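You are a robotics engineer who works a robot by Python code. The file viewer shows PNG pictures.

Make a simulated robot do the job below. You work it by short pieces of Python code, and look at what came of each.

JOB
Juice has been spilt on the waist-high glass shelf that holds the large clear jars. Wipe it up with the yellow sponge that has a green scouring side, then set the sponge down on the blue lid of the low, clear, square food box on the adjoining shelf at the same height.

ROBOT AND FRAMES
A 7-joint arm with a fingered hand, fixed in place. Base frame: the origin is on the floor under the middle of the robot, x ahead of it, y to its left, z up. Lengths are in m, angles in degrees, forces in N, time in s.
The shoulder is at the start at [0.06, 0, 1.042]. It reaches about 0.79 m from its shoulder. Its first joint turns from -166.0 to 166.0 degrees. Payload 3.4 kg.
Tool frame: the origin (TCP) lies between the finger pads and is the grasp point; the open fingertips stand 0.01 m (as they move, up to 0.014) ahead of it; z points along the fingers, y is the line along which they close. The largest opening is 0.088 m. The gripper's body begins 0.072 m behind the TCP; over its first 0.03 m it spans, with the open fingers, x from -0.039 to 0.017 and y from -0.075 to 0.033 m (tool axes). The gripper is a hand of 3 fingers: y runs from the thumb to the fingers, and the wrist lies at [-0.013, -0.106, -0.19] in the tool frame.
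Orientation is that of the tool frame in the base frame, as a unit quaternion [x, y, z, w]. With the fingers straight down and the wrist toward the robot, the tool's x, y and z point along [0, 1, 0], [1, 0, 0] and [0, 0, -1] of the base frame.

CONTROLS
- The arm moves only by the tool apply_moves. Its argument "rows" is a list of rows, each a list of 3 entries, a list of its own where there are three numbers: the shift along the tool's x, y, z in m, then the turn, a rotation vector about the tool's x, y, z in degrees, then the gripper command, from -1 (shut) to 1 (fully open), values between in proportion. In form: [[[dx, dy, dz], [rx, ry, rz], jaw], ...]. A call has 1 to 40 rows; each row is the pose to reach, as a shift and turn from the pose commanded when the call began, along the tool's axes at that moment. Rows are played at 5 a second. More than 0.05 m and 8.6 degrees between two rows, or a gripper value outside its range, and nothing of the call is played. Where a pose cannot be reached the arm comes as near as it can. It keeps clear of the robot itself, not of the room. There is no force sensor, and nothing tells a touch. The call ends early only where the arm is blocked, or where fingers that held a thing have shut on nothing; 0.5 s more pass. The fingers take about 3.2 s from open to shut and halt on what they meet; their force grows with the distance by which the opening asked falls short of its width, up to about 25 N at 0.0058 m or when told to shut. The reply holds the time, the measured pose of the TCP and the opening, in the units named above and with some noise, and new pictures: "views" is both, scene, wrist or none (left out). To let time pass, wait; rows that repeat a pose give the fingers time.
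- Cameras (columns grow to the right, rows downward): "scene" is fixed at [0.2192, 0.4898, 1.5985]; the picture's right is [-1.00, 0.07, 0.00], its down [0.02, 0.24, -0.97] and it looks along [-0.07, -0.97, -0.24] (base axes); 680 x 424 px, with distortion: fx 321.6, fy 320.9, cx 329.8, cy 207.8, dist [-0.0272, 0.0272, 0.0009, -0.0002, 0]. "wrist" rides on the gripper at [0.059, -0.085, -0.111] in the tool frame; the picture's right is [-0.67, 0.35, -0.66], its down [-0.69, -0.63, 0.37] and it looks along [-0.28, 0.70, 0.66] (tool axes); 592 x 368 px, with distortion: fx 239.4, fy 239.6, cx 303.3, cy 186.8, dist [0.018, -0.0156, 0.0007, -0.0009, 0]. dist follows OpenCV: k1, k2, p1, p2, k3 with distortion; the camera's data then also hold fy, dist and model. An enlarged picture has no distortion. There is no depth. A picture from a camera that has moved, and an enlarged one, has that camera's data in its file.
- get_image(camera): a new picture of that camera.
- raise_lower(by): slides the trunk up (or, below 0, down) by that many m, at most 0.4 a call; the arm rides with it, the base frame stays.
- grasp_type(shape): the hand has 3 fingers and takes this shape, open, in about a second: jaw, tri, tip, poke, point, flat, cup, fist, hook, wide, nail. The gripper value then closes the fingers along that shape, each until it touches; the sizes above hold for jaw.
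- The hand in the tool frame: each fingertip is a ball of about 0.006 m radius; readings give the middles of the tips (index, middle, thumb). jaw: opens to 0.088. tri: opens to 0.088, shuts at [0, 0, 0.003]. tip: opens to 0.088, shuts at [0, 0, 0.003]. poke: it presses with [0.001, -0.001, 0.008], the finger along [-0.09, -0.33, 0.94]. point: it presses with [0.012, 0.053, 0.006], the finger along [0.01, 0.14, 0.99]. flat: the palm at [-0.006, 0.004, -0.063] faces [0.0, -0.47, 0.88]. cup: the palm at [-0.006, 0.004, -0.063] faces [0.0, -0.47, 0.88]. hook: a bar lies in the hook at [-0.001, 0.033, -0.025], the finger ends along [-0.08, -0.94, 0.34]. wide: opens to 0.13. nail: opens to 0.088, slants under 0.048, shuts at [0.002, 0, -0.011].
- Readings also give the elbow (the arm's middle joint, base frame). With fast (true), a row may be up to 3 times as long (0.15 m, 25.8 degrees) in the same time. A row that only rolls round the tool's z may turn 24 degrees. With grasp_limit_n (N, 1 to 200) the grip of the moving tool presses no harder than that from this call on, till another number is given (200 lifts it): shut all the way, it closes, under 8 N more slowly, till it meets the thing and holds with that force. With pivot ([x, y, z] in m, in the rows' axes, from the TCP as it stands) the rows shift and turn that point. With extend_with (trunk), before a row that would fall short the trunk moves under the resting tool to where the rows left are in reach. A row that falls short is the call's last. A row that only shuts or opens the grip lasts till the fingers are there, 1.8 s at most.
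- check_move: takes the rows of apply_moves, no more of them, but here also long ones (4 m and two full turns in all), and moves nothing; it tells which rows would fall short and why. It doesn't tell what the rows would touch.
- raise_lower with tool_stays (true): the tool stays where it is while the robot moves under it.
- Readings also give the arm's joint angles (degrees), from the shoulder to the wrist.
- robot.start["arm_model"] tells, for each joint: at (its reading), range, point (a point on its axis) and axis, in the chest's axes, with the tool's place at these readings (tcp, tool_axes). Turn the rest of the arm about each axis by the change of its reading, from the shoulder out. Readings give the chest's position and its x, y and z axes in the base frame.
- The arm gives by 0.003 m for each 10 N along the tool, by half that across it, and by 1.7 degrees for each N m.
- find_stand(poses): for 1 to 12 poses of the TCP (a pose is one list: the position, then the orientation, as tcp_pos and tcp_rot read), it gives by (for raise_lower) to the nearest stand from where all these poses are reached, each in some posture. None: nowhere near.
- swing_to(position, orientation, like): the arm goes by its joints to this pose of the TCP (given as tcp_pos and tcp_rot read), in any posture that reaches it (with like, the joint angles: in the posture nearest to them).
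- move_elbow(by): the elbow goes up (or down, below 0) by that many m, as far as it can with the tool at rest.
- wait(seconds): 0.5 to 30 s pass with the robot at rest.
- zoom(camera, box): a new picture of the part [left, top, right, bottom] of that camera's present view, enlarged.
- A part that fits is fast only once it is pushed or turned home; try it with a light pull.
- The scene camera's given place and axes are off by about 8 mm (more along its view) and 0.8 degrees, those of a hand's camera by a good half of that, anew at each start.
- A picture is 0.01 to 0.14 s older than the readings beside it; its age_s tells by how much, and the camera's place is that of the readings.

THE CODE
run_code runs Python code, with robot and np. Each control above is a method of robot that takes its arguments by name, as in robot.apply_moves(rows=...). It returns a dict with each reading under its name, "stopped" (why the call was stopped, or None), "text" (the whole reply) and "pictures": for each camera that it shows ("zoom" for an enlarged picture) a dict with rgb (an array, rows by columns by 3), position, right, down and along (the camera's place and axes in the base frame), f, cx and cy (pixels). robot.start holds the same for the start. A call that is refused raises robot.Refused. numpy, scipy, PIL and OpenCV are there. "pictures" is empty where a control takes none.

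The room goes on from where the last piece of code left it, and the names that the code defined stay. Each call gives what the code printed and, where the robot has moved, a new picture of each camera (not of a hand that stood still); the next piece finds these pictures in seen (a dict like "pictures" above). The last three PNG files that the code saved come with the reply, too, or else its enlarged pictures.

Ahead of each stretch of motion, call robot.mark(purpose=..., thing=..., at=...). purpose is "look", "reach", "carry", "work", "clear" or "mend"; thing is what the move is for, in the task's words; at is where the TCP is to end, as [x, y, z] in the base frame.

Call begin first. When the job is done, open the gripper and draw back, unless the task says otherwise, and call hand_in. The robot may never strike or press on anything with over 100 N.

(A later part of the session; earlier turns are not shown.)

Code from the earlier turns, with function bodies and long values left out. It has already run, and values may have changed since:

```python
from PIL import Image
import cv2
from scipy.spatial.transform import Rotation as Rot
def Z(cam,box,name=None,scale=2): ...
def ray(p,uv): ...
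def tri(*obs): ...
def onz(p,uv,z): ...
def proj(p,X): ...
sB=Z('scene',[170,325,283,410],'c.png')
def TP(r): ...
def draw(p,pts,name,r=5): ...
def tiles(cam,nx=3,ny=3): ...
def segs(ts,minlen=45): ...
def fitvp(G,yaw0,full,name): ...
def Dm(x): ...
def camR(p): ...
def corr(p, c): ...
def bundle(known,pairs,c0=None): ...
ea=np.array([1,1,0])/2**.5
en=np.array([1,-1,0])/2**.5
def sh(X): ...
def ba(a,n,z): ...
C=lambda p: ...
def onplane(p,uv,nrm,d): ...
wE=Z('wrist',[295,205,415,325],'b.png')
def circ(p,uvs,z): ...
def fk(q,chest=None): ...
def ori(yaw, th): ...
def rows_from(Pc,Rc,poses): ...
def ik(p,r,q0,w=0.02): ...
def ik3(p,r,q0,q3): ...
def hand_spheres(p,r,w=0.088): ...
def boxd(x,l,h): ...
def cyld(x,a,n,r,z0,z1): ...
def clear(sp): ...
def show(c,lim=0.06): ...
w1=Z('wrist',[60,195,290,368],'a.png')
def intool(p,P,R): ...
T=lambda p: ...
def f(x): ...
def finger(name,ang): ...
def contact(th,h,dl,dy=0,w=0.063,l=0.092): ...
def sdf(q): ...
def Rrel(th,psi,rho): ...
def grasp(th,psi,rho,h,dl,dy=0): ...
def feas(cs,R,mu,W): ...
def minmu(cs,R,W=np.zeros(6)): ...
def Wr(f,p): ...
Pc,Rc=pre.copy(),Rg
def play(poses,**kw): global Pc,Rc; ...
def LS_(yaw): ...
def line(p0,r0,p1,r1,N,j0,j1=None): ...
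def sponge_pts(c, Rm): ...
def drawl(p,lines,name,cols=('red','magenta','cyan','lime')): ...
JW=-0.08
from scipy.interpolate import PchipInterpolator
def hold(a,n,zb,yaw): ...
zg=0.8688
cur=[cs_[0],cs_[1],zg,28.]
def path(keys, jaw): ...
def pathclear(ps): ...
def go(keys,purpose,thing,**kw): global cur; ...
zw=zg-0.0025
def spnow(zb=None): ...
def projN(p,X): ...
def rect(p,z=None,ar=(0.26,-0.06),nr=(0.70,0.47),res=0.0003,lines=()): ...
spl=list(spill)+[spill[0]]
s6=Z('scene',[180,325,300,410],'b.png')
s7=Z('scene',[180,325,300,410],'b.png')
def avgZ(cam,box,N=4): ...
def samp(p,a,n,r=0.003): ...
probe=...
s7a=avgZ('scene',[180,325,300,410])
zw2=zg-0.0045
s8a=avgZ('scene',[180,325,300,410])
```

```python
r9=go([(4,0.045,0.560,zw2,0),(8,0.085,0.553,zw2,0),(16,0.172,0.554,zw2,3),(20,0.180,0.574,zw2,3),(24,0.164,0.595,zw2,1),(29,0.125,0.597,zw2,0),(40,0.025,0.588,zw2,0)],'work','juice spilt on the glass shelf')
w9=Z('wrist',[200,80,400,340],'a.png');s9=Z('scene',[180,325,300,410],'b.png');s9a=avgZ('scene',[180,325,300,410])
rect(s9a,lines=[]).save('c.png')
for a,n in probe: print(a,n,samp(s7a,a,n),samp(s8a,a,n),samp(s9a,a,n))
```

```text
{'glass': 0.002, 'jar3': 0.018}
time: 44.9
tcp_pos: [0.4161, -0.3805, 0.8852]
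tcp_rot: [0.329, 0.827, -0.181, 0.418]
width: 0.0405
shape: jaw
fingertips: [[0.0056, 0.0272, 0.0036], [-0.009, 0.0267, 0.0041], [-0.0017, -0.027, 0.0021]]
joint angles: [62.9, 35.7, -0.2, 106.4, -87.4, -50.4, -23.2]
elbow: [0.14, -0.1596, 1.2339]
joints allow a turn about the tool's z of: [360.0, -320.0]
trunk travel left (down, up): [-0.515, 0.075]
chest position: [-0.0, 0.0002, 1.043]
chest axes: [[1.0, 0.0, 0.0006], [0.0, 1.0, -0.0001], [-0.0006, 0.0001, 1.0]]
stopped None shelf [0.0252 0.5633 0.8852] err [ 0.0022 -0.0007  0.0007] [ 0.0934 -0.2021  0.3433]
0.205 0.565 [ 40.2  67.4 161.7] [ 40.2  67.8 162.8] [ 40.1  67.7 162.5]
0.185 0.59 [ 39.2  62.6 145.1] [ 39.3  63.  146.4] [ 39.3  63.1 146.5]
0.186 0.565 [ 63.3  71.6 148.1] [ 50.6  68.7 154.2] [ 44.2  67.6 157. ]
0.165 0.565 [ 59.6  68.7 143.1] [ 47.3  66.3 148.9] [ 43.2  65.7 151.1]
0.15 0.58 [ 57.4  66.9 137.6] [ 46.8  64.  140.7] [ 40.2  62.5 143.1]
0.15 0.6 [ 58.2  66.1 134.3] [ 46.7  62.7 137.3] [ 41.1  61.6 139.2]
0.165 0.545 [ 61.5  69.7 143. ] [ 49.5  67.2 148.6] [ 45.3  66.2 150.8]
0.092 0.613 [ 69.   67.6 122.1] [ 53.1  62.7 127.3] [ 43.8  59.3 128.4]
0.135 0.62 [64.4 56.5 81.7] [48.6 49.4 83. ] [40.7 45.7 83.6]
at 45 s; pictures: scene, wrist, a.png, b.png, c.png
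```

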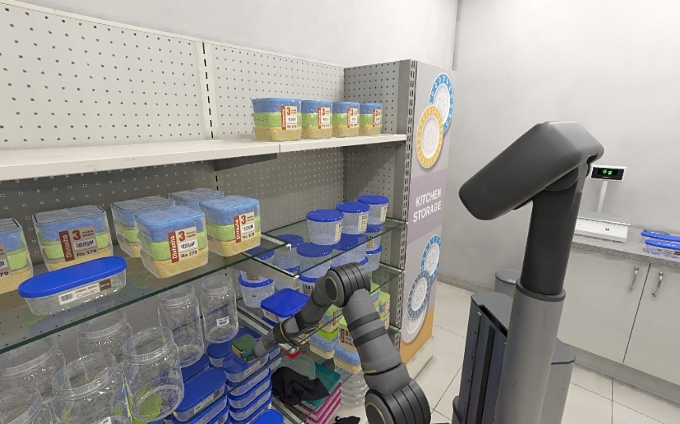

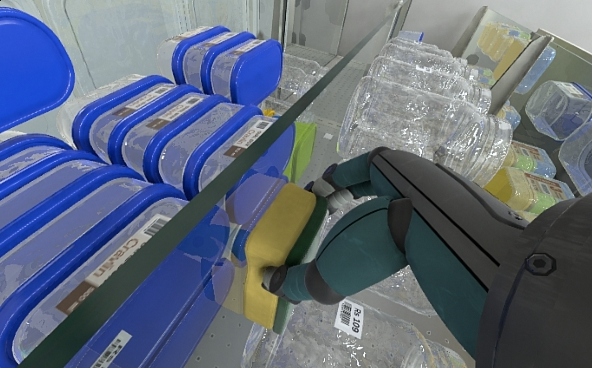

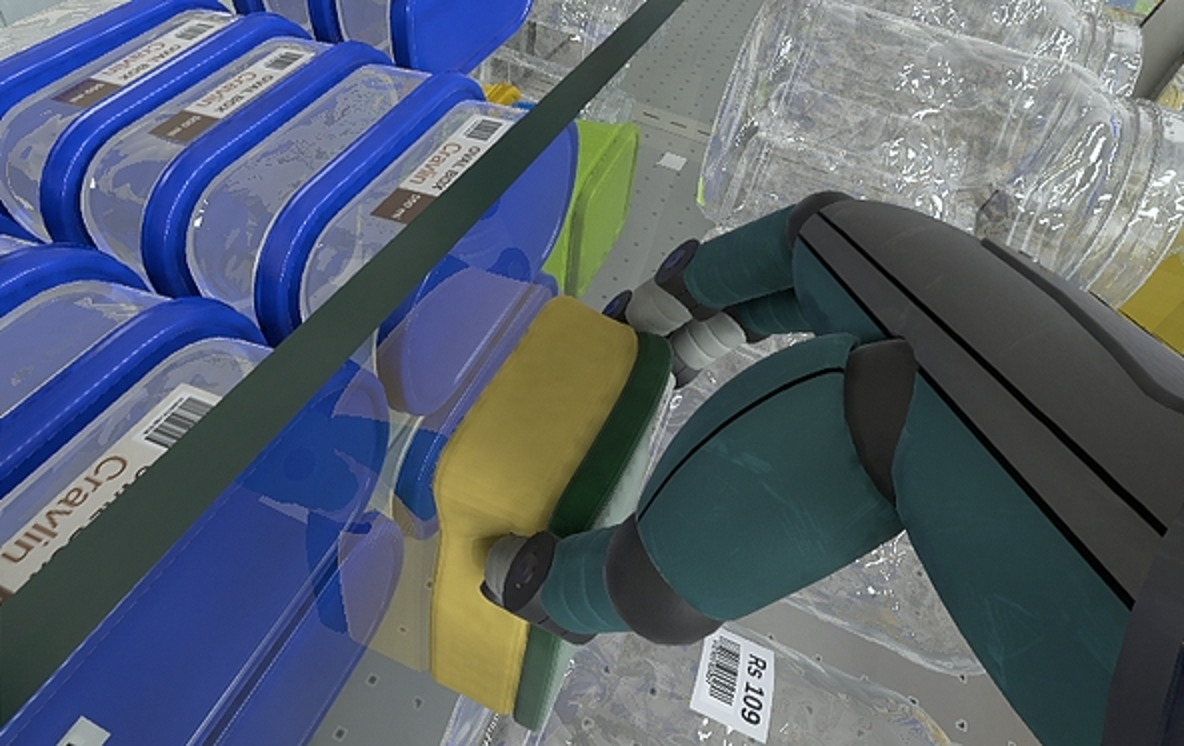

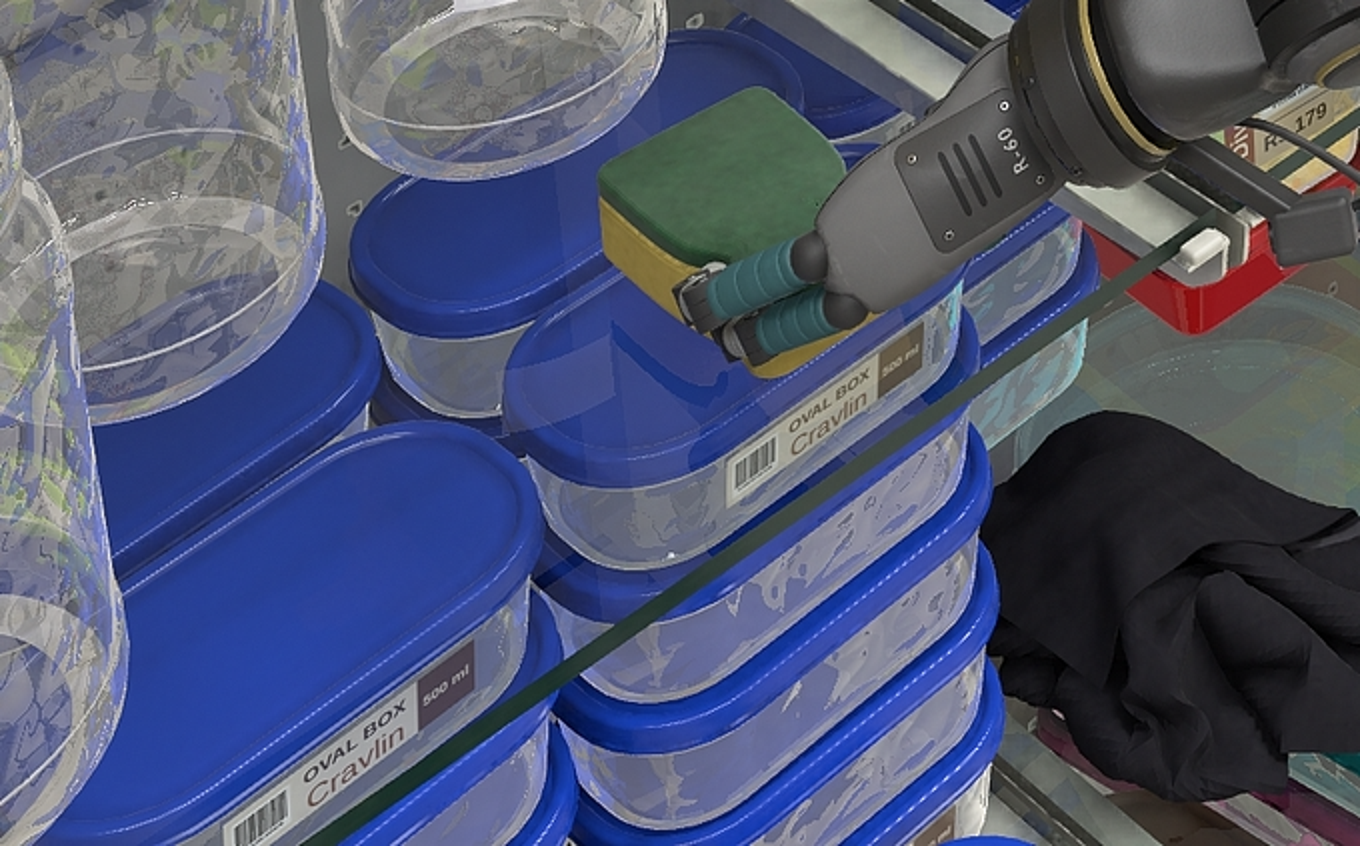

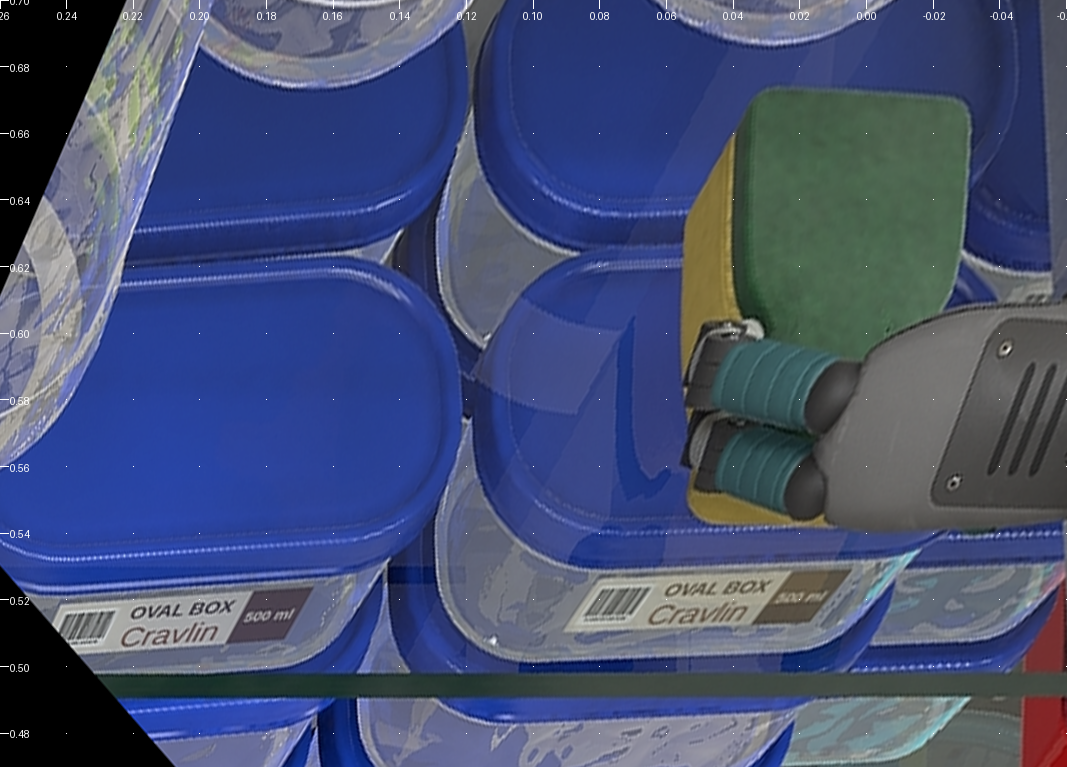

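```python
def rb(p):
    a=np.asarray(rect(p)).astype(np.float32);return cv2.GaussianBlur(a[...,0]-0.6*a[...,1]-0.2*a[...,2],(0,0),3)
D=[np.clip(128+(rb(a)-rb(b))*8,0,255).astype(np.uint8) for a,b in ((s7a,s9a),(s8a,s9a),(s9a,sB))]
e=np.clip((rb(s9a)+36)*12,0,255).astype(np.uint8)
Image.fromarray(np.vstack([np.hstack(D[:2]),np.hstack([D[2],e])])).resize((1500,1078)).save('a.png')
def lidpts(a,n,yaw,z,half=0.0755,rc=0.022):
    L,S=LS_(yaw);o=[]
    for sx,sy,a0 in ((1,1,0),(-1,1,90),(-1,-1,180),(1,-1,270)):
        for t in np.radians(a0+np.linspace(0,90,8)): o.append(ba(a,n,z)+(sx*(half-rc)+rc*np.cos(t))*S+(sy*(half-rc)+rc*np.sin(t))*L)
    return np.array(o+[o[0]])
ls=[lidpts(-0.2015,0.659,-3,0.925),lidpts(-0.2015,0.659,-3,0.914)]
drawl(C(w1),ls,'b.png');drawl(C(wE),ls,'c.png')
```

```text
at 45 s; pictures: a.png, b.png, c.png
```

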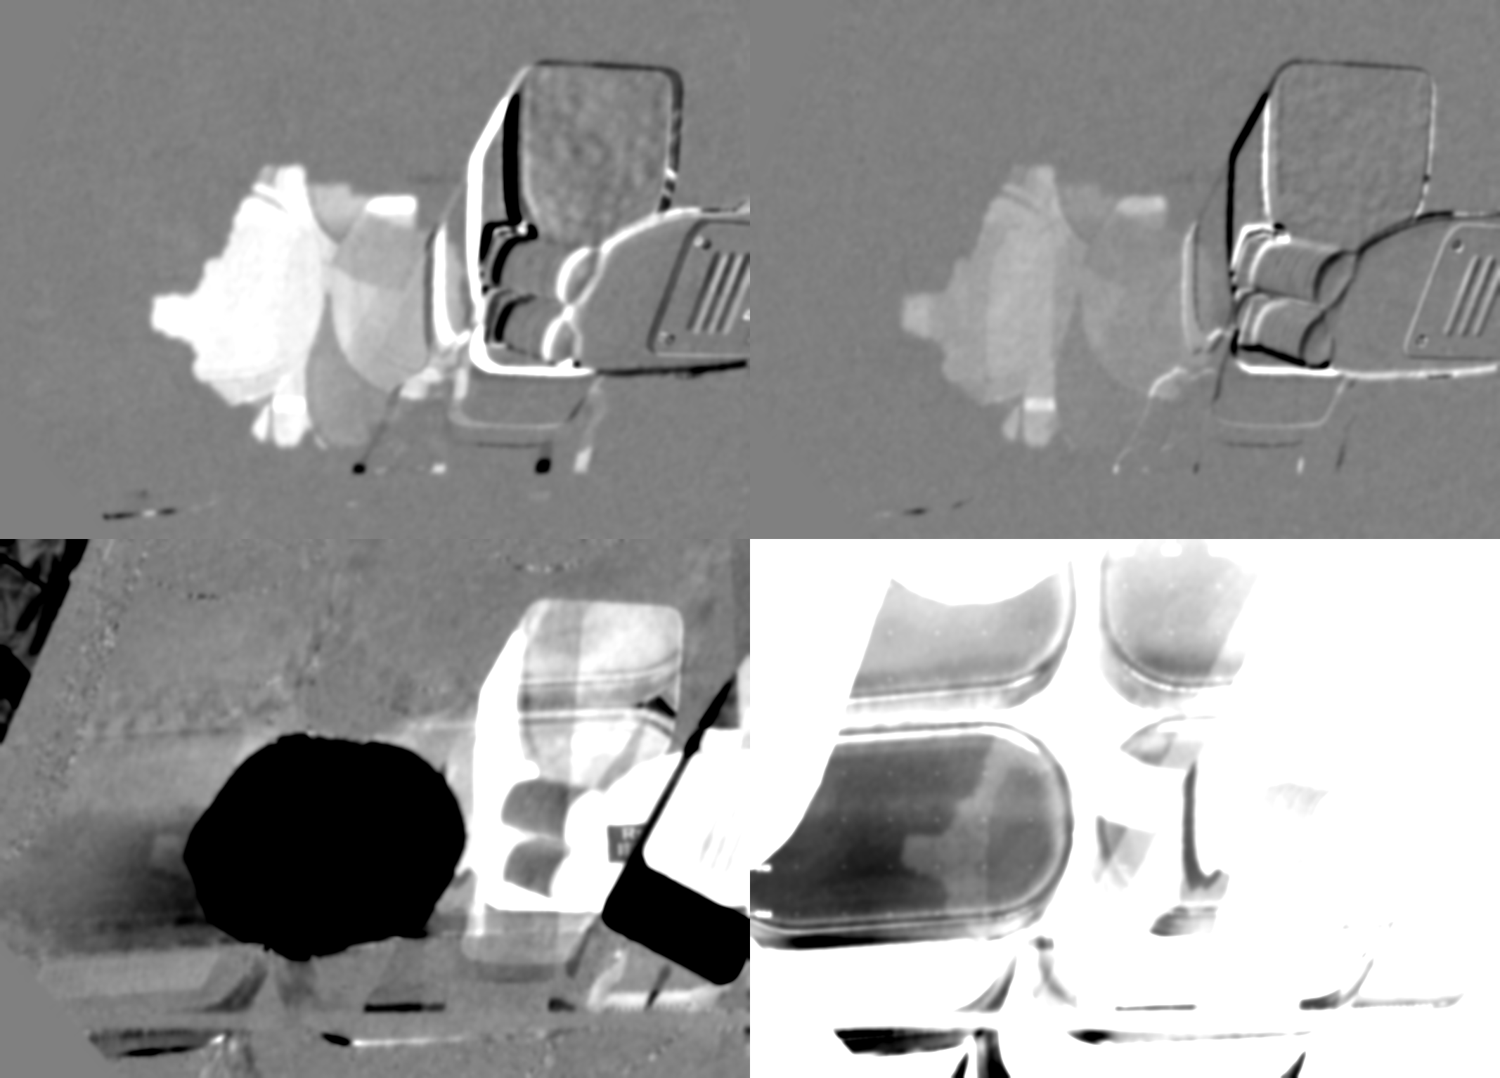

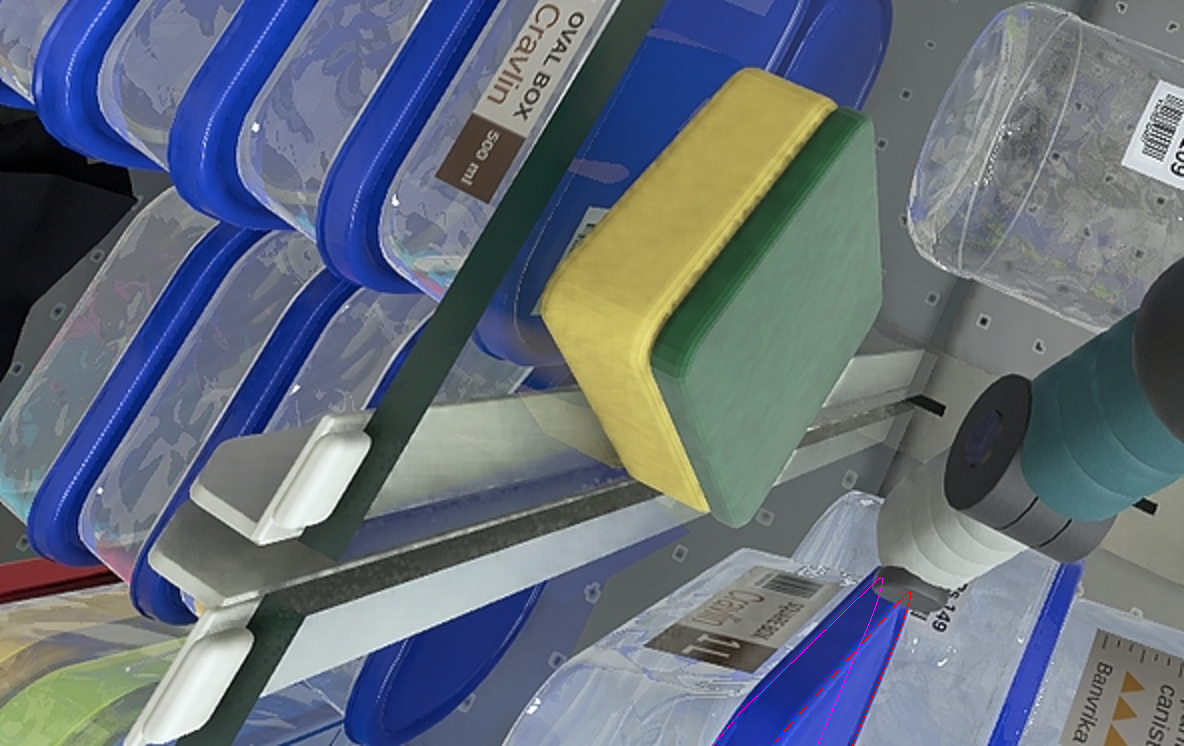

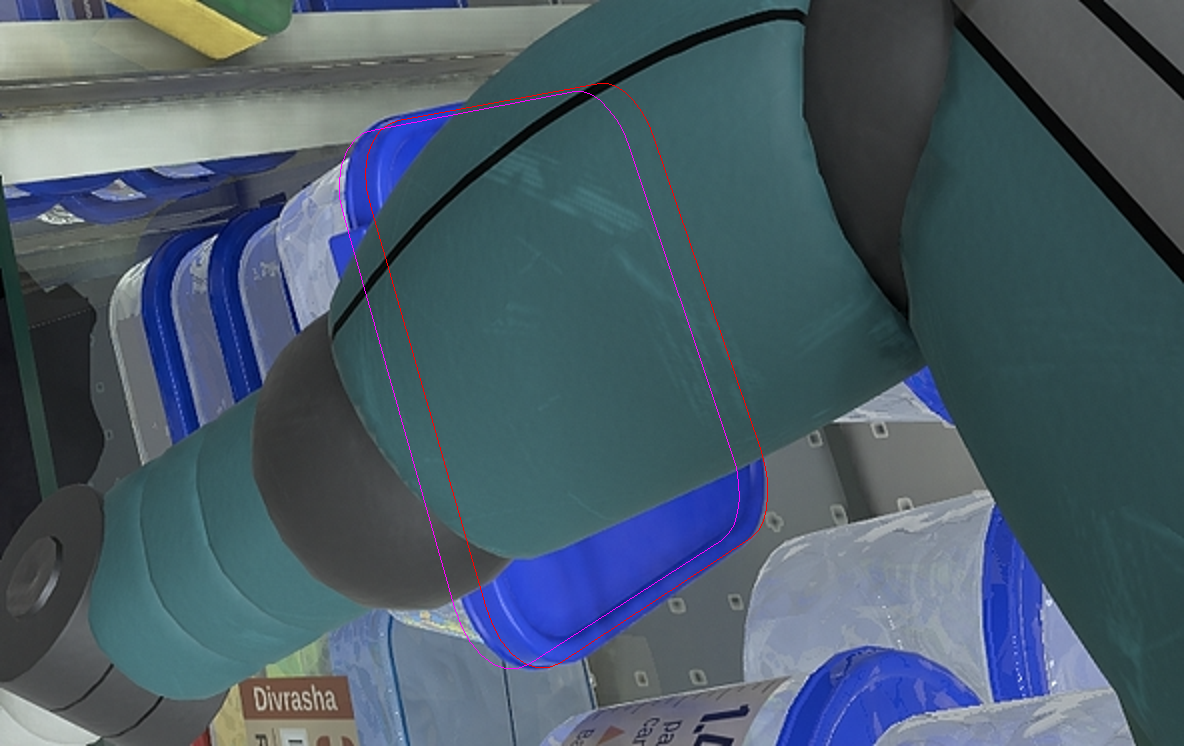

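```python
r10=go([(4,0.045,0.560,zw2,0),(8,0.085,0.553,zw2,0),(16,0.172,0.554,zw2,3),(20,0.180,0.574,zw2,3),(24,0.164,0.595,zw2,1),(29,0.125,0.597,zw2,0),(40,0.025,0.585,zw2,0)],'work','juice spilt on the glass shelf')
s10=Z('scene',[180,325,300,410],'b.png');s10a=avgZ('scene',[180,325,300,410])
Image.fromarray(np.hstack([np.clip(128+(rb(s9a)-rb(s10a))*12,0,255),np.clip((rb(s10a)+36)*12,0,255)]).astype(np.uint8)).resize((1500,539)).save('a.png')
for a,n in probe: print(a,n,samp(s8a,a,n),samp(s9a,a,n),samp(s10a,a,n))
zl=0.925
def armclear(ps,q):
    al=[];q=np.array(q,float)
    for p,r,j in ps:
        q=ik(p,r,q);J=fk(q)[2]
        al+=[(J[5]+(J[4]-J[5])*t,0.042+0.01*t) for t in np.linspace(0,1,8)]
    return show(clear(al),0.08),q.round(0)
for yw in (20,28,35):
    keys=[(3,0.015,0.578,zg+0.022,3),(7,-0.03,0.578,zl+0.008,yw*0.45),(11,-0.115,0.60,zl+0.015,yw*.85),(16,-0.196,0.648,zl+0.011,yw),(18,-0.2,0.651,zl+0.007,yw)]
    ps=path(keys,JW)
    K=np.array([[0,*cur]]+[list(k) for k in keys],float);f_=PchipInterpolator(K[:,0],K[:,1:]);al=[]
    for t in np.arange(0,18,0.5):
        a,n,z,y=f_(t);L,S=LS_(y);al+=[(x,0) for x in sponge_pts(ba(a,n,z),np.array([S,L,[0,0,1]]).T)[0]]
    print(yw,pathclear(ps),armclear(ps,r10['joint angles']),'sponge',show(clear(al)))
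```

```text
{'glass': 0.002, 'jar3': 0.018}
time: 53.5
tcp_pos: [0.4137, -0.3814, 0.8843]
tcp_rot: [0.327, 0.829, -0.179, 0.418]
width: 0.0405
shape: jaw
fingertips: [[0.0056, 0.0272, 0.0036], [-0.009, 0.0267, 0.0041], [-0.0017, -0.027, 0.0021]]
joint angles: [64.2, 35.6, 1.0, 106.9, -88.0, -50.1, -23.5]
elbow: [0.1364, -0.1594, 1.2349]
joints allow a turn about the tool's z of: [360.0, -320.0]
trunk travel left (down, up): [-0.515, 0.075]
chest position: [-0.0003, 0.0001, 1.0428]
chest axes: [[1.0, 0.0, 0.0006], [0.0, 1.0, -0.0001], [-0.0006, 0.0001, 1.0]]
stopped None shelf [0.0228 0.5622 0.8843] err [-0.0002  0.0012 -0.0002] [-0.2334 -0.0732  0.1738]
0.205 0.565 [ 40.2  67.8 162.8] [ 40.1  67.7 162.5] [ 40.   67.8 162.3]
0.185 0.59 [ 39.3  63.  146.4] [ 39.3  63.1 146.5] [ 39.3  63.1 146.7]
0.186 0.565 [ 50.6  68.7 154.2] [ 44.2  67.6 157. ] [ 40.1  66.7 158.2]
0.165 0.565 [ 47.3  66.3 148.9] [ 43.2  65.7 151.1] [ 40.1  65.1 152.5]
0.15 0.58 [ 46.8  64.  140.7] [ 40.2  62.5 143.1] [ 39.5  62.4 143.7]
0.15 0.6 [ 46.7  62.7 137.3] [ 41.1  61.6 139.2] [ 39.2  61.6 140.1]
0.165 0.545 [ 49.5  67.2 148.6] [ 45.3  66.2 150.8] [ 42.2  65.8 152.3]
0.092 0.613 [ 53.1  62.7 127.3] [ 43.8  59.3 128.4] [ 39.6  58.2 130.4]
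0.135 0.62 [48.6 49.4 83. ] [40.7 45.7 83.6] [36.1 43.6 84. ]
20 {'glass': 0.011, 'adjUp': 0.014, 'brk': 0.016, 'box': 0.013} ({'adjUp': 0.015, 'brk': 0.05}, array([ 74.,  47.,  -9.,  71., -99., -54.,   7.])) sponge {'glass': 0.0, 'jar1': 0.046, 'box': 0.007, 'can': 0.046}
28 {'glass': 0.011, 'adjUp': 0.017, 'brk': 0.014, 'box': 0.013} ({'adjUp': 0.018, 'brk': 0.043}, array([ 71.,  43.,  -9.,  79., -94., -44.,   6.])) sponge {'glass': 0.0, 'jar1': 0.046, 'box': 0.007, 'can': 0.043}
35 {'glass': 0.011, 'adjUp': 0.018, 'brk': 0.012, 'box': 0.013} ({'adjUp': 0.018, 'brk': 0.03}, array([ 70.,  40.,  -7.,  84., -89., -36.,   4.])) sponge {'glass': 0.0, 'jar1': 0.046, 'box': 0.007, 'can': 0.04}
at 53 s; pictures: scene, wrist, b.png, a.png
```

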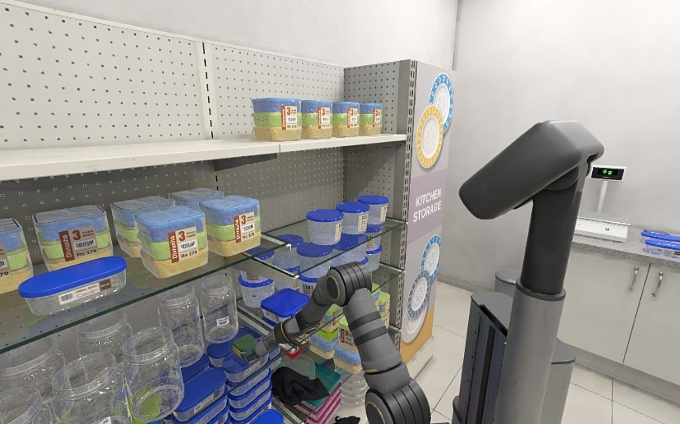

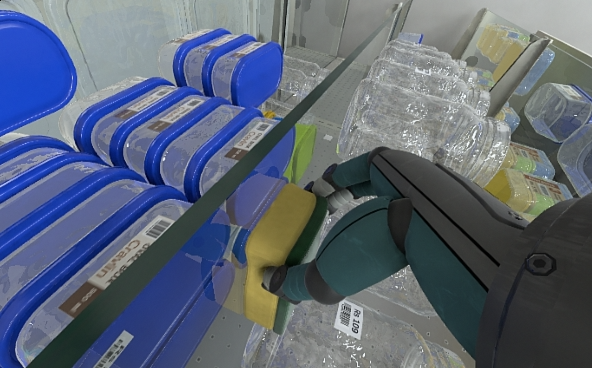

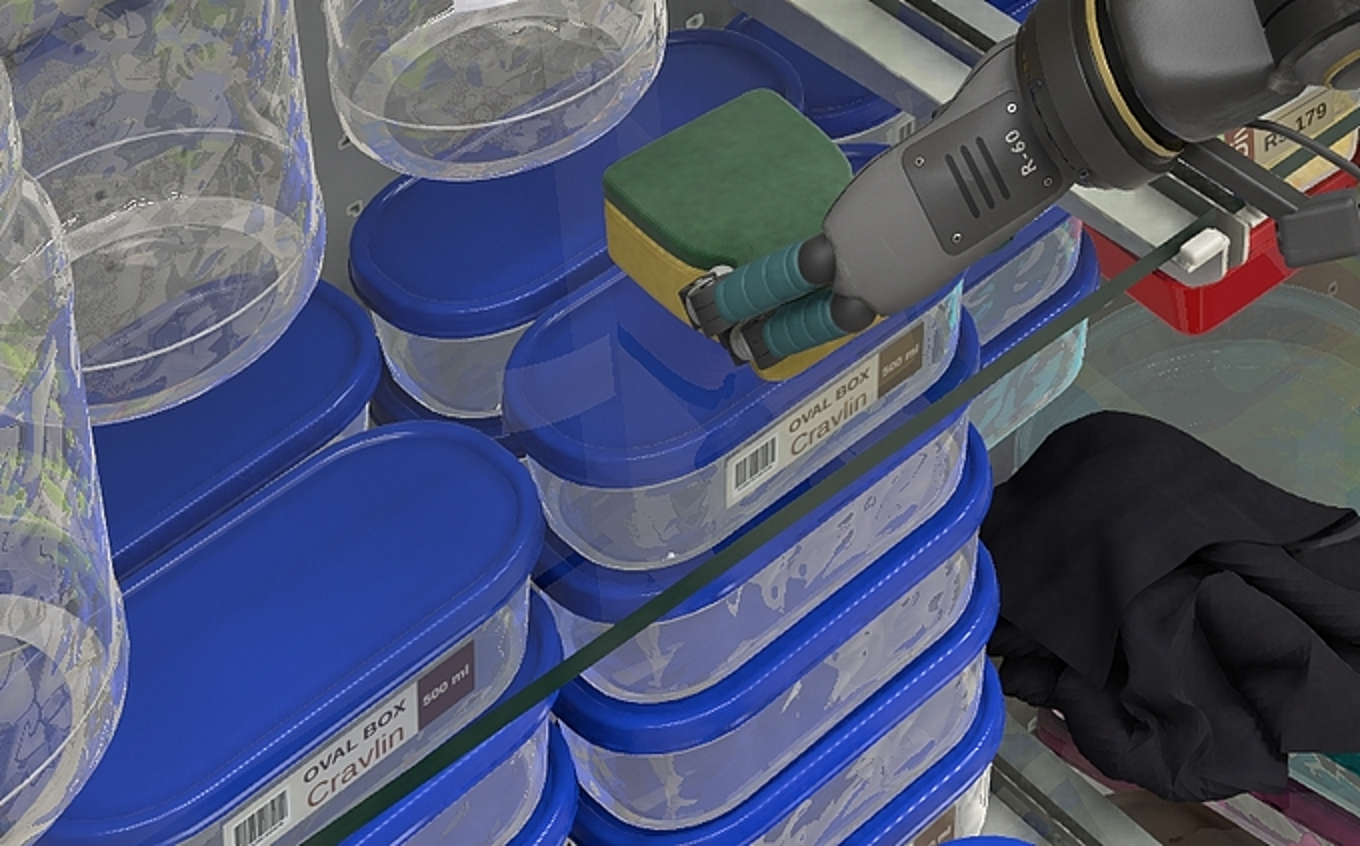

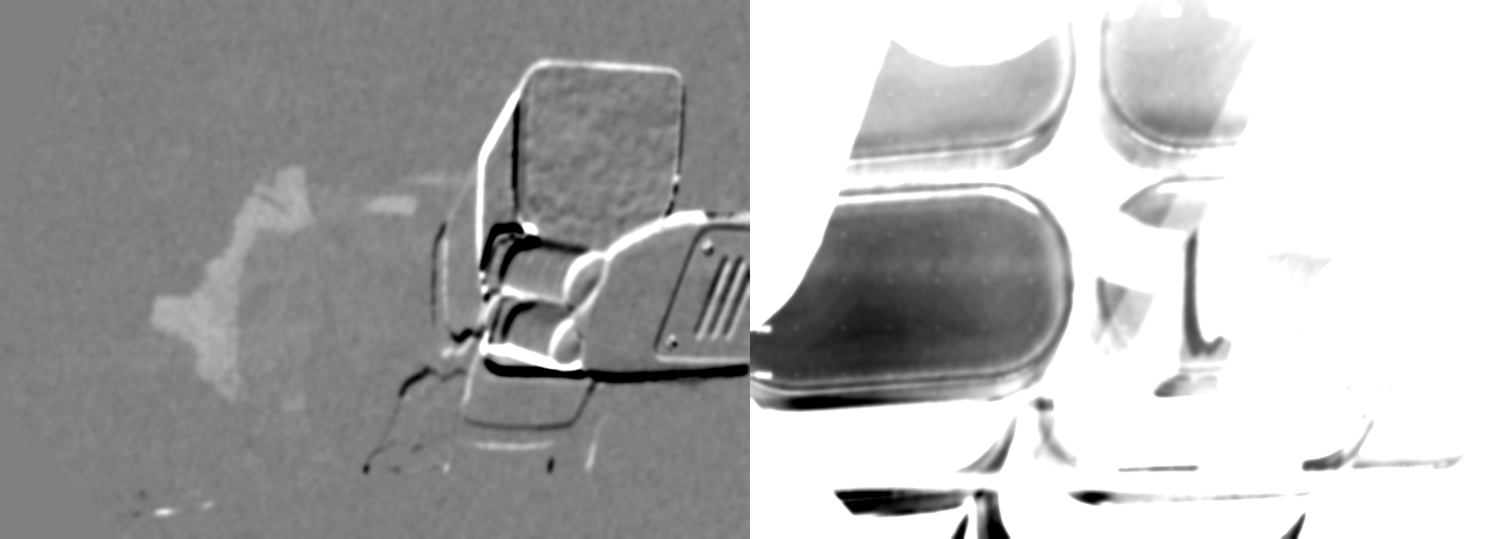

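```python
keys=[(3,0.014,0.579,zg+0.022,3),(8,-0.05,0.572,zl+0.013,17)]
ps=path(keys,JW);print(pathclear(ps),armclear(ps,r10['joint angles']))
r11=go(keys,'carry','yellow sponge, to the blue lid of the square food box')
w11=Z('wrist',[170,130,430,368],'a.png');s11=Z('scene',[225,260,365,370],'b.png')
drawl(C(w11),spnow()+ls,'a.png');drawl(C(s11),spnow()+ls,'b.png')
s11b=Z('scene',[180,325,300,410],'c.png')
```

```text
{'glass': 0.011, 'adjUp': 0.054, 'brk': 0.034} ({'adjUp': 0.077, 'brk': 0.061}, array([ 66.,  20.,  -2., 114., -86., -43., -13.]))
{'glass': 0.011, 'adjUp': 0.054, 'brk': 0.034}
time: 56.4
tcp_pos: [0.3552, -0.4182, 0.9586]
tcp_rot: [0.447, 0.77, -0.24, 0.387]
width: 0.0405
shape: jaw
fingertips: [[0.0056, 0.0272, 0.0036], [-0.009, 0.0267, 0.0041], [0.0002, -0.0263, 0.0027]]
joint angles: [65.7, 19.8, -3.0, 114.6, -85.1, -42.8, -13.1]
elbow: [0.1058, -0.1106, 1.2761]
joints allow a turn about the tool's z of: [360.0, -270.0]
trunk travel left (down, up): [-0.515, 0.075]
chest position: [-0.0003, -0.0001, 1.0428]
chest axes: [[1.0, 0.0, 0.0006], [0.0, 1.0, 0.0001], [-0.0006, -0.0001, 1.0]]
stopped None shelf [-0.0445  0.5469  0.9586] err [ 0.0003 -0.0016  0.0004] [-0.0419 -0.1776  0.2963]
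at 56 s; pictures: scene, wrist, a.png, b.png, c.png
```

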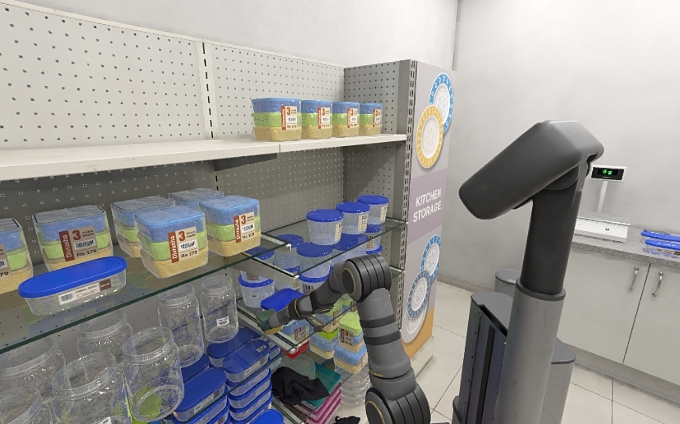

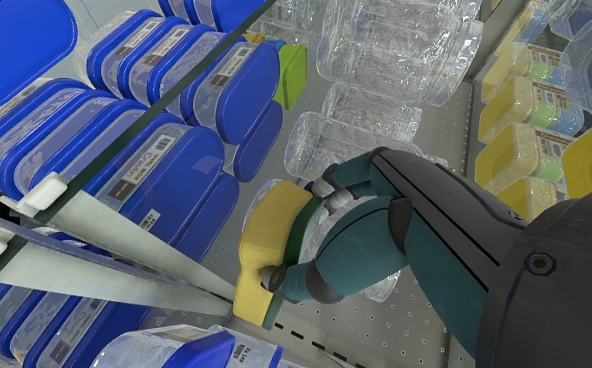

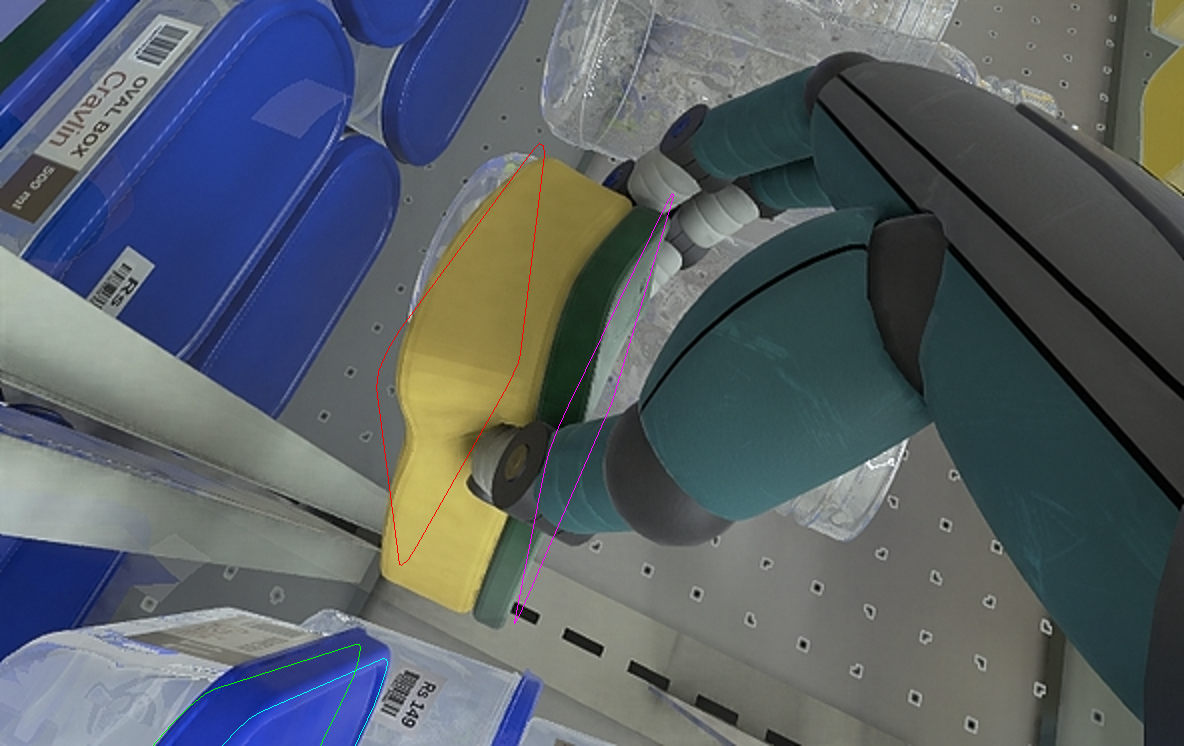

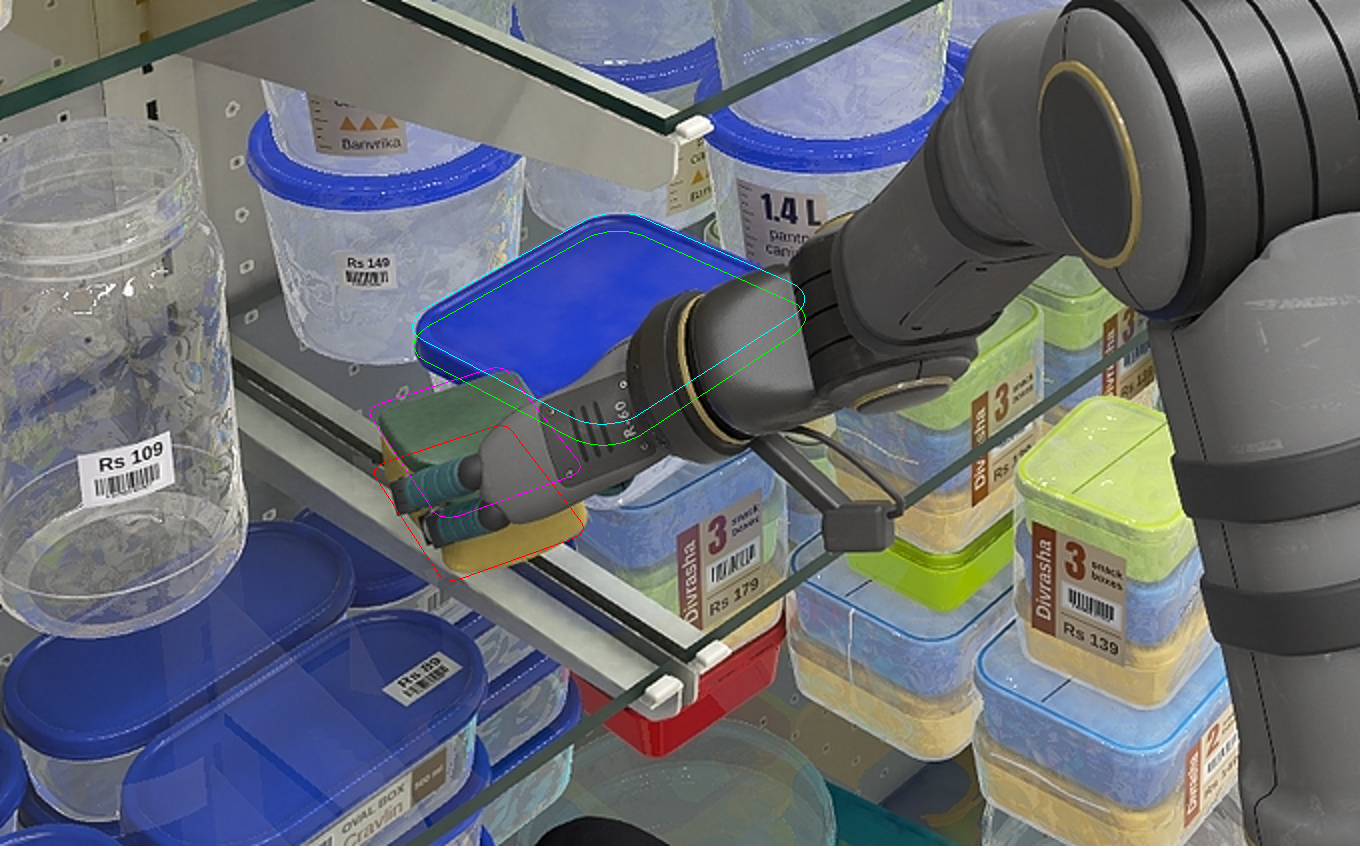

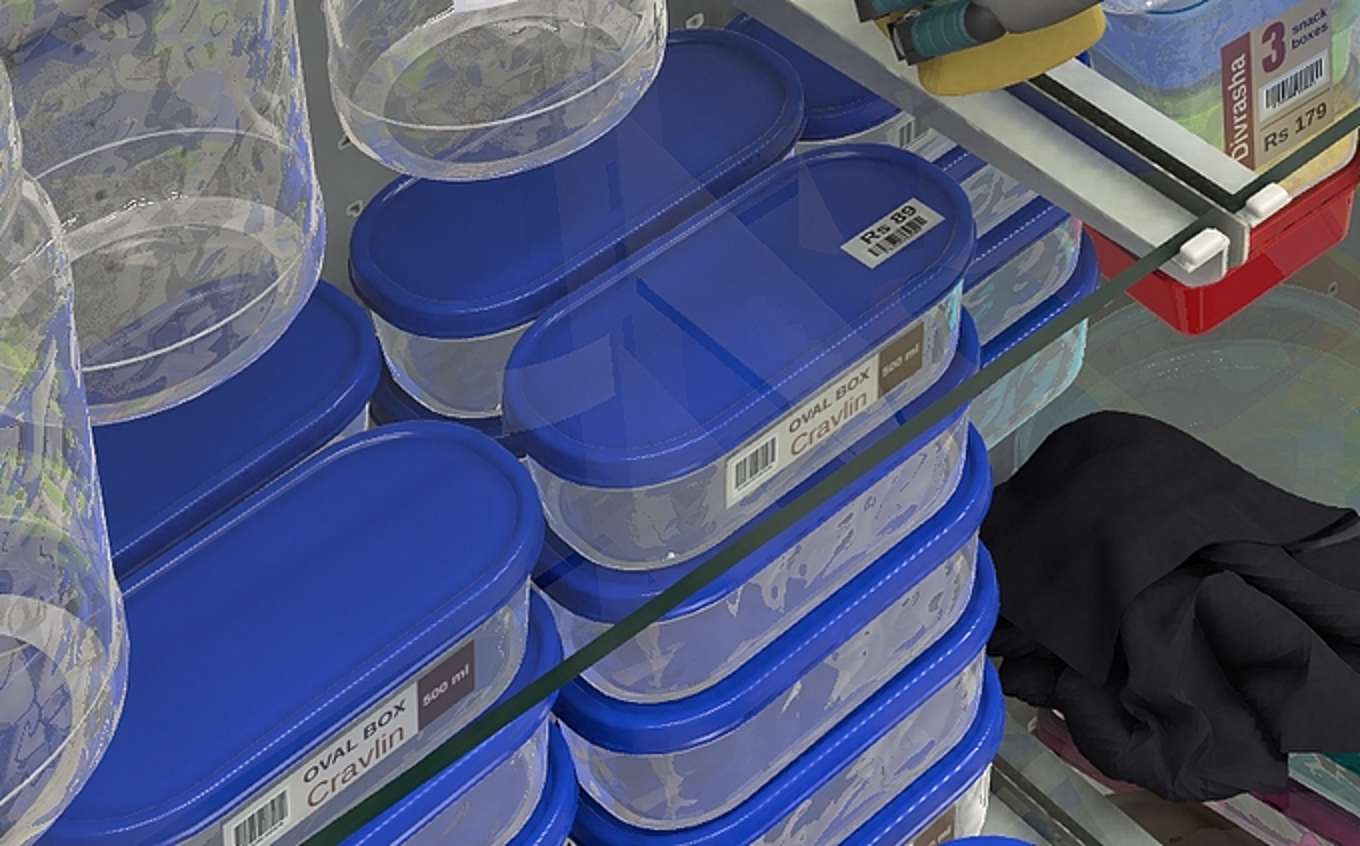

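```python
keys=[(3,-0.072,0.574,zl+0.015,20),(7,-0.135,0.592,zl+0.016,25),(12,-0.192,0.645,zl+0.013,27),(14,-0.199,0.654,zl+0.008,27),(17,-0.2,0.655,zl-0.0005,27)]
ps=path(keys,JW)
ps=[(p,r*Rot.from_rotvec([0,-5*min(1,(i+1)/4),0],degrees=True),j) for i,(p,r,j) in enumerate(ps)]
lean=np.degrees(np.arccos(-ps[-1][1].apply([0,0,1])[2]))
cl=pathclear(ps);ac=armclear(ps,r11['joint angles']);print(lean,cl,ac)
ck=robot.check_move(rows=rows_from(Pc,Rc,ps))['text'];print(ck)
if lean>58 and cl['adjUp']>0.02 and cl['brk']>0.02 and ck.startswith('every row'):
    robot.mark(purpose='carry',thing='yellow sponge, to the blue lid of the square food box',at=ps[-1][0].tolist())
    r12=play(ps);cur=list(keys[-1][1:])
    w12=Z('wrist',[170,130,430,368],'a.png');s12=Z('scene',[235,250,375,360],'b.png')
    drawl(C(w12),spnow()+ls,'c.png')
```

```text
58.997128836917675 {'adjUp': 0.031, 'brk': 0.029, 'box': 0.005} ({'adjUp': 0.032, 'brk': 0.055}, array([ 72.,  44.,  -8.,  81., -86., -45.,  -6.]))
every row is in reach
fingertips at the last pose, as now bent (base frame): [[0.338, -0.574, 0.938], [0.341, -0.581, 0.95], [0.288, -0.594, 0.944]]
time: 60.3
tcp_pos: [0.3133, -0.5829, 0.9449]
tcp_rot: [0.499, 0.713, -0.295, 0.395]
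width: 0.0406
shape: jaw
fingertips: [[0.0056, 0.0272, 0.0036], [-0.009, 0.0267, 0.0041], [-0.0015, -0.0273, 0.003]]
joint angles: [73.0, 44.3, -6.4, 80.6, -86.7, -44.3, -6.0]
elbow: [0.1188, -0.1959, 1.2028]
joints allow a turn about the tool's z of: [360.0, -320.0]
trunk travel left (down, up): [-0.515, 0.075]
chest position: [-0.0005, -0.0002, 1.0428]
chest axes: [[1.0, 0.0, 0.0007], [0.0, 1.0, 0.0001], [-0.0007, -0.0001, 1.0]]
stopped None shelf [-0.1906  0.6337  0.9449] err [0.0003 0.001  0.0002] [-0.0462 -0.0668  0.0916]
at 60 s; pictures: scene, wrist, a.png, b.png, c.png
```

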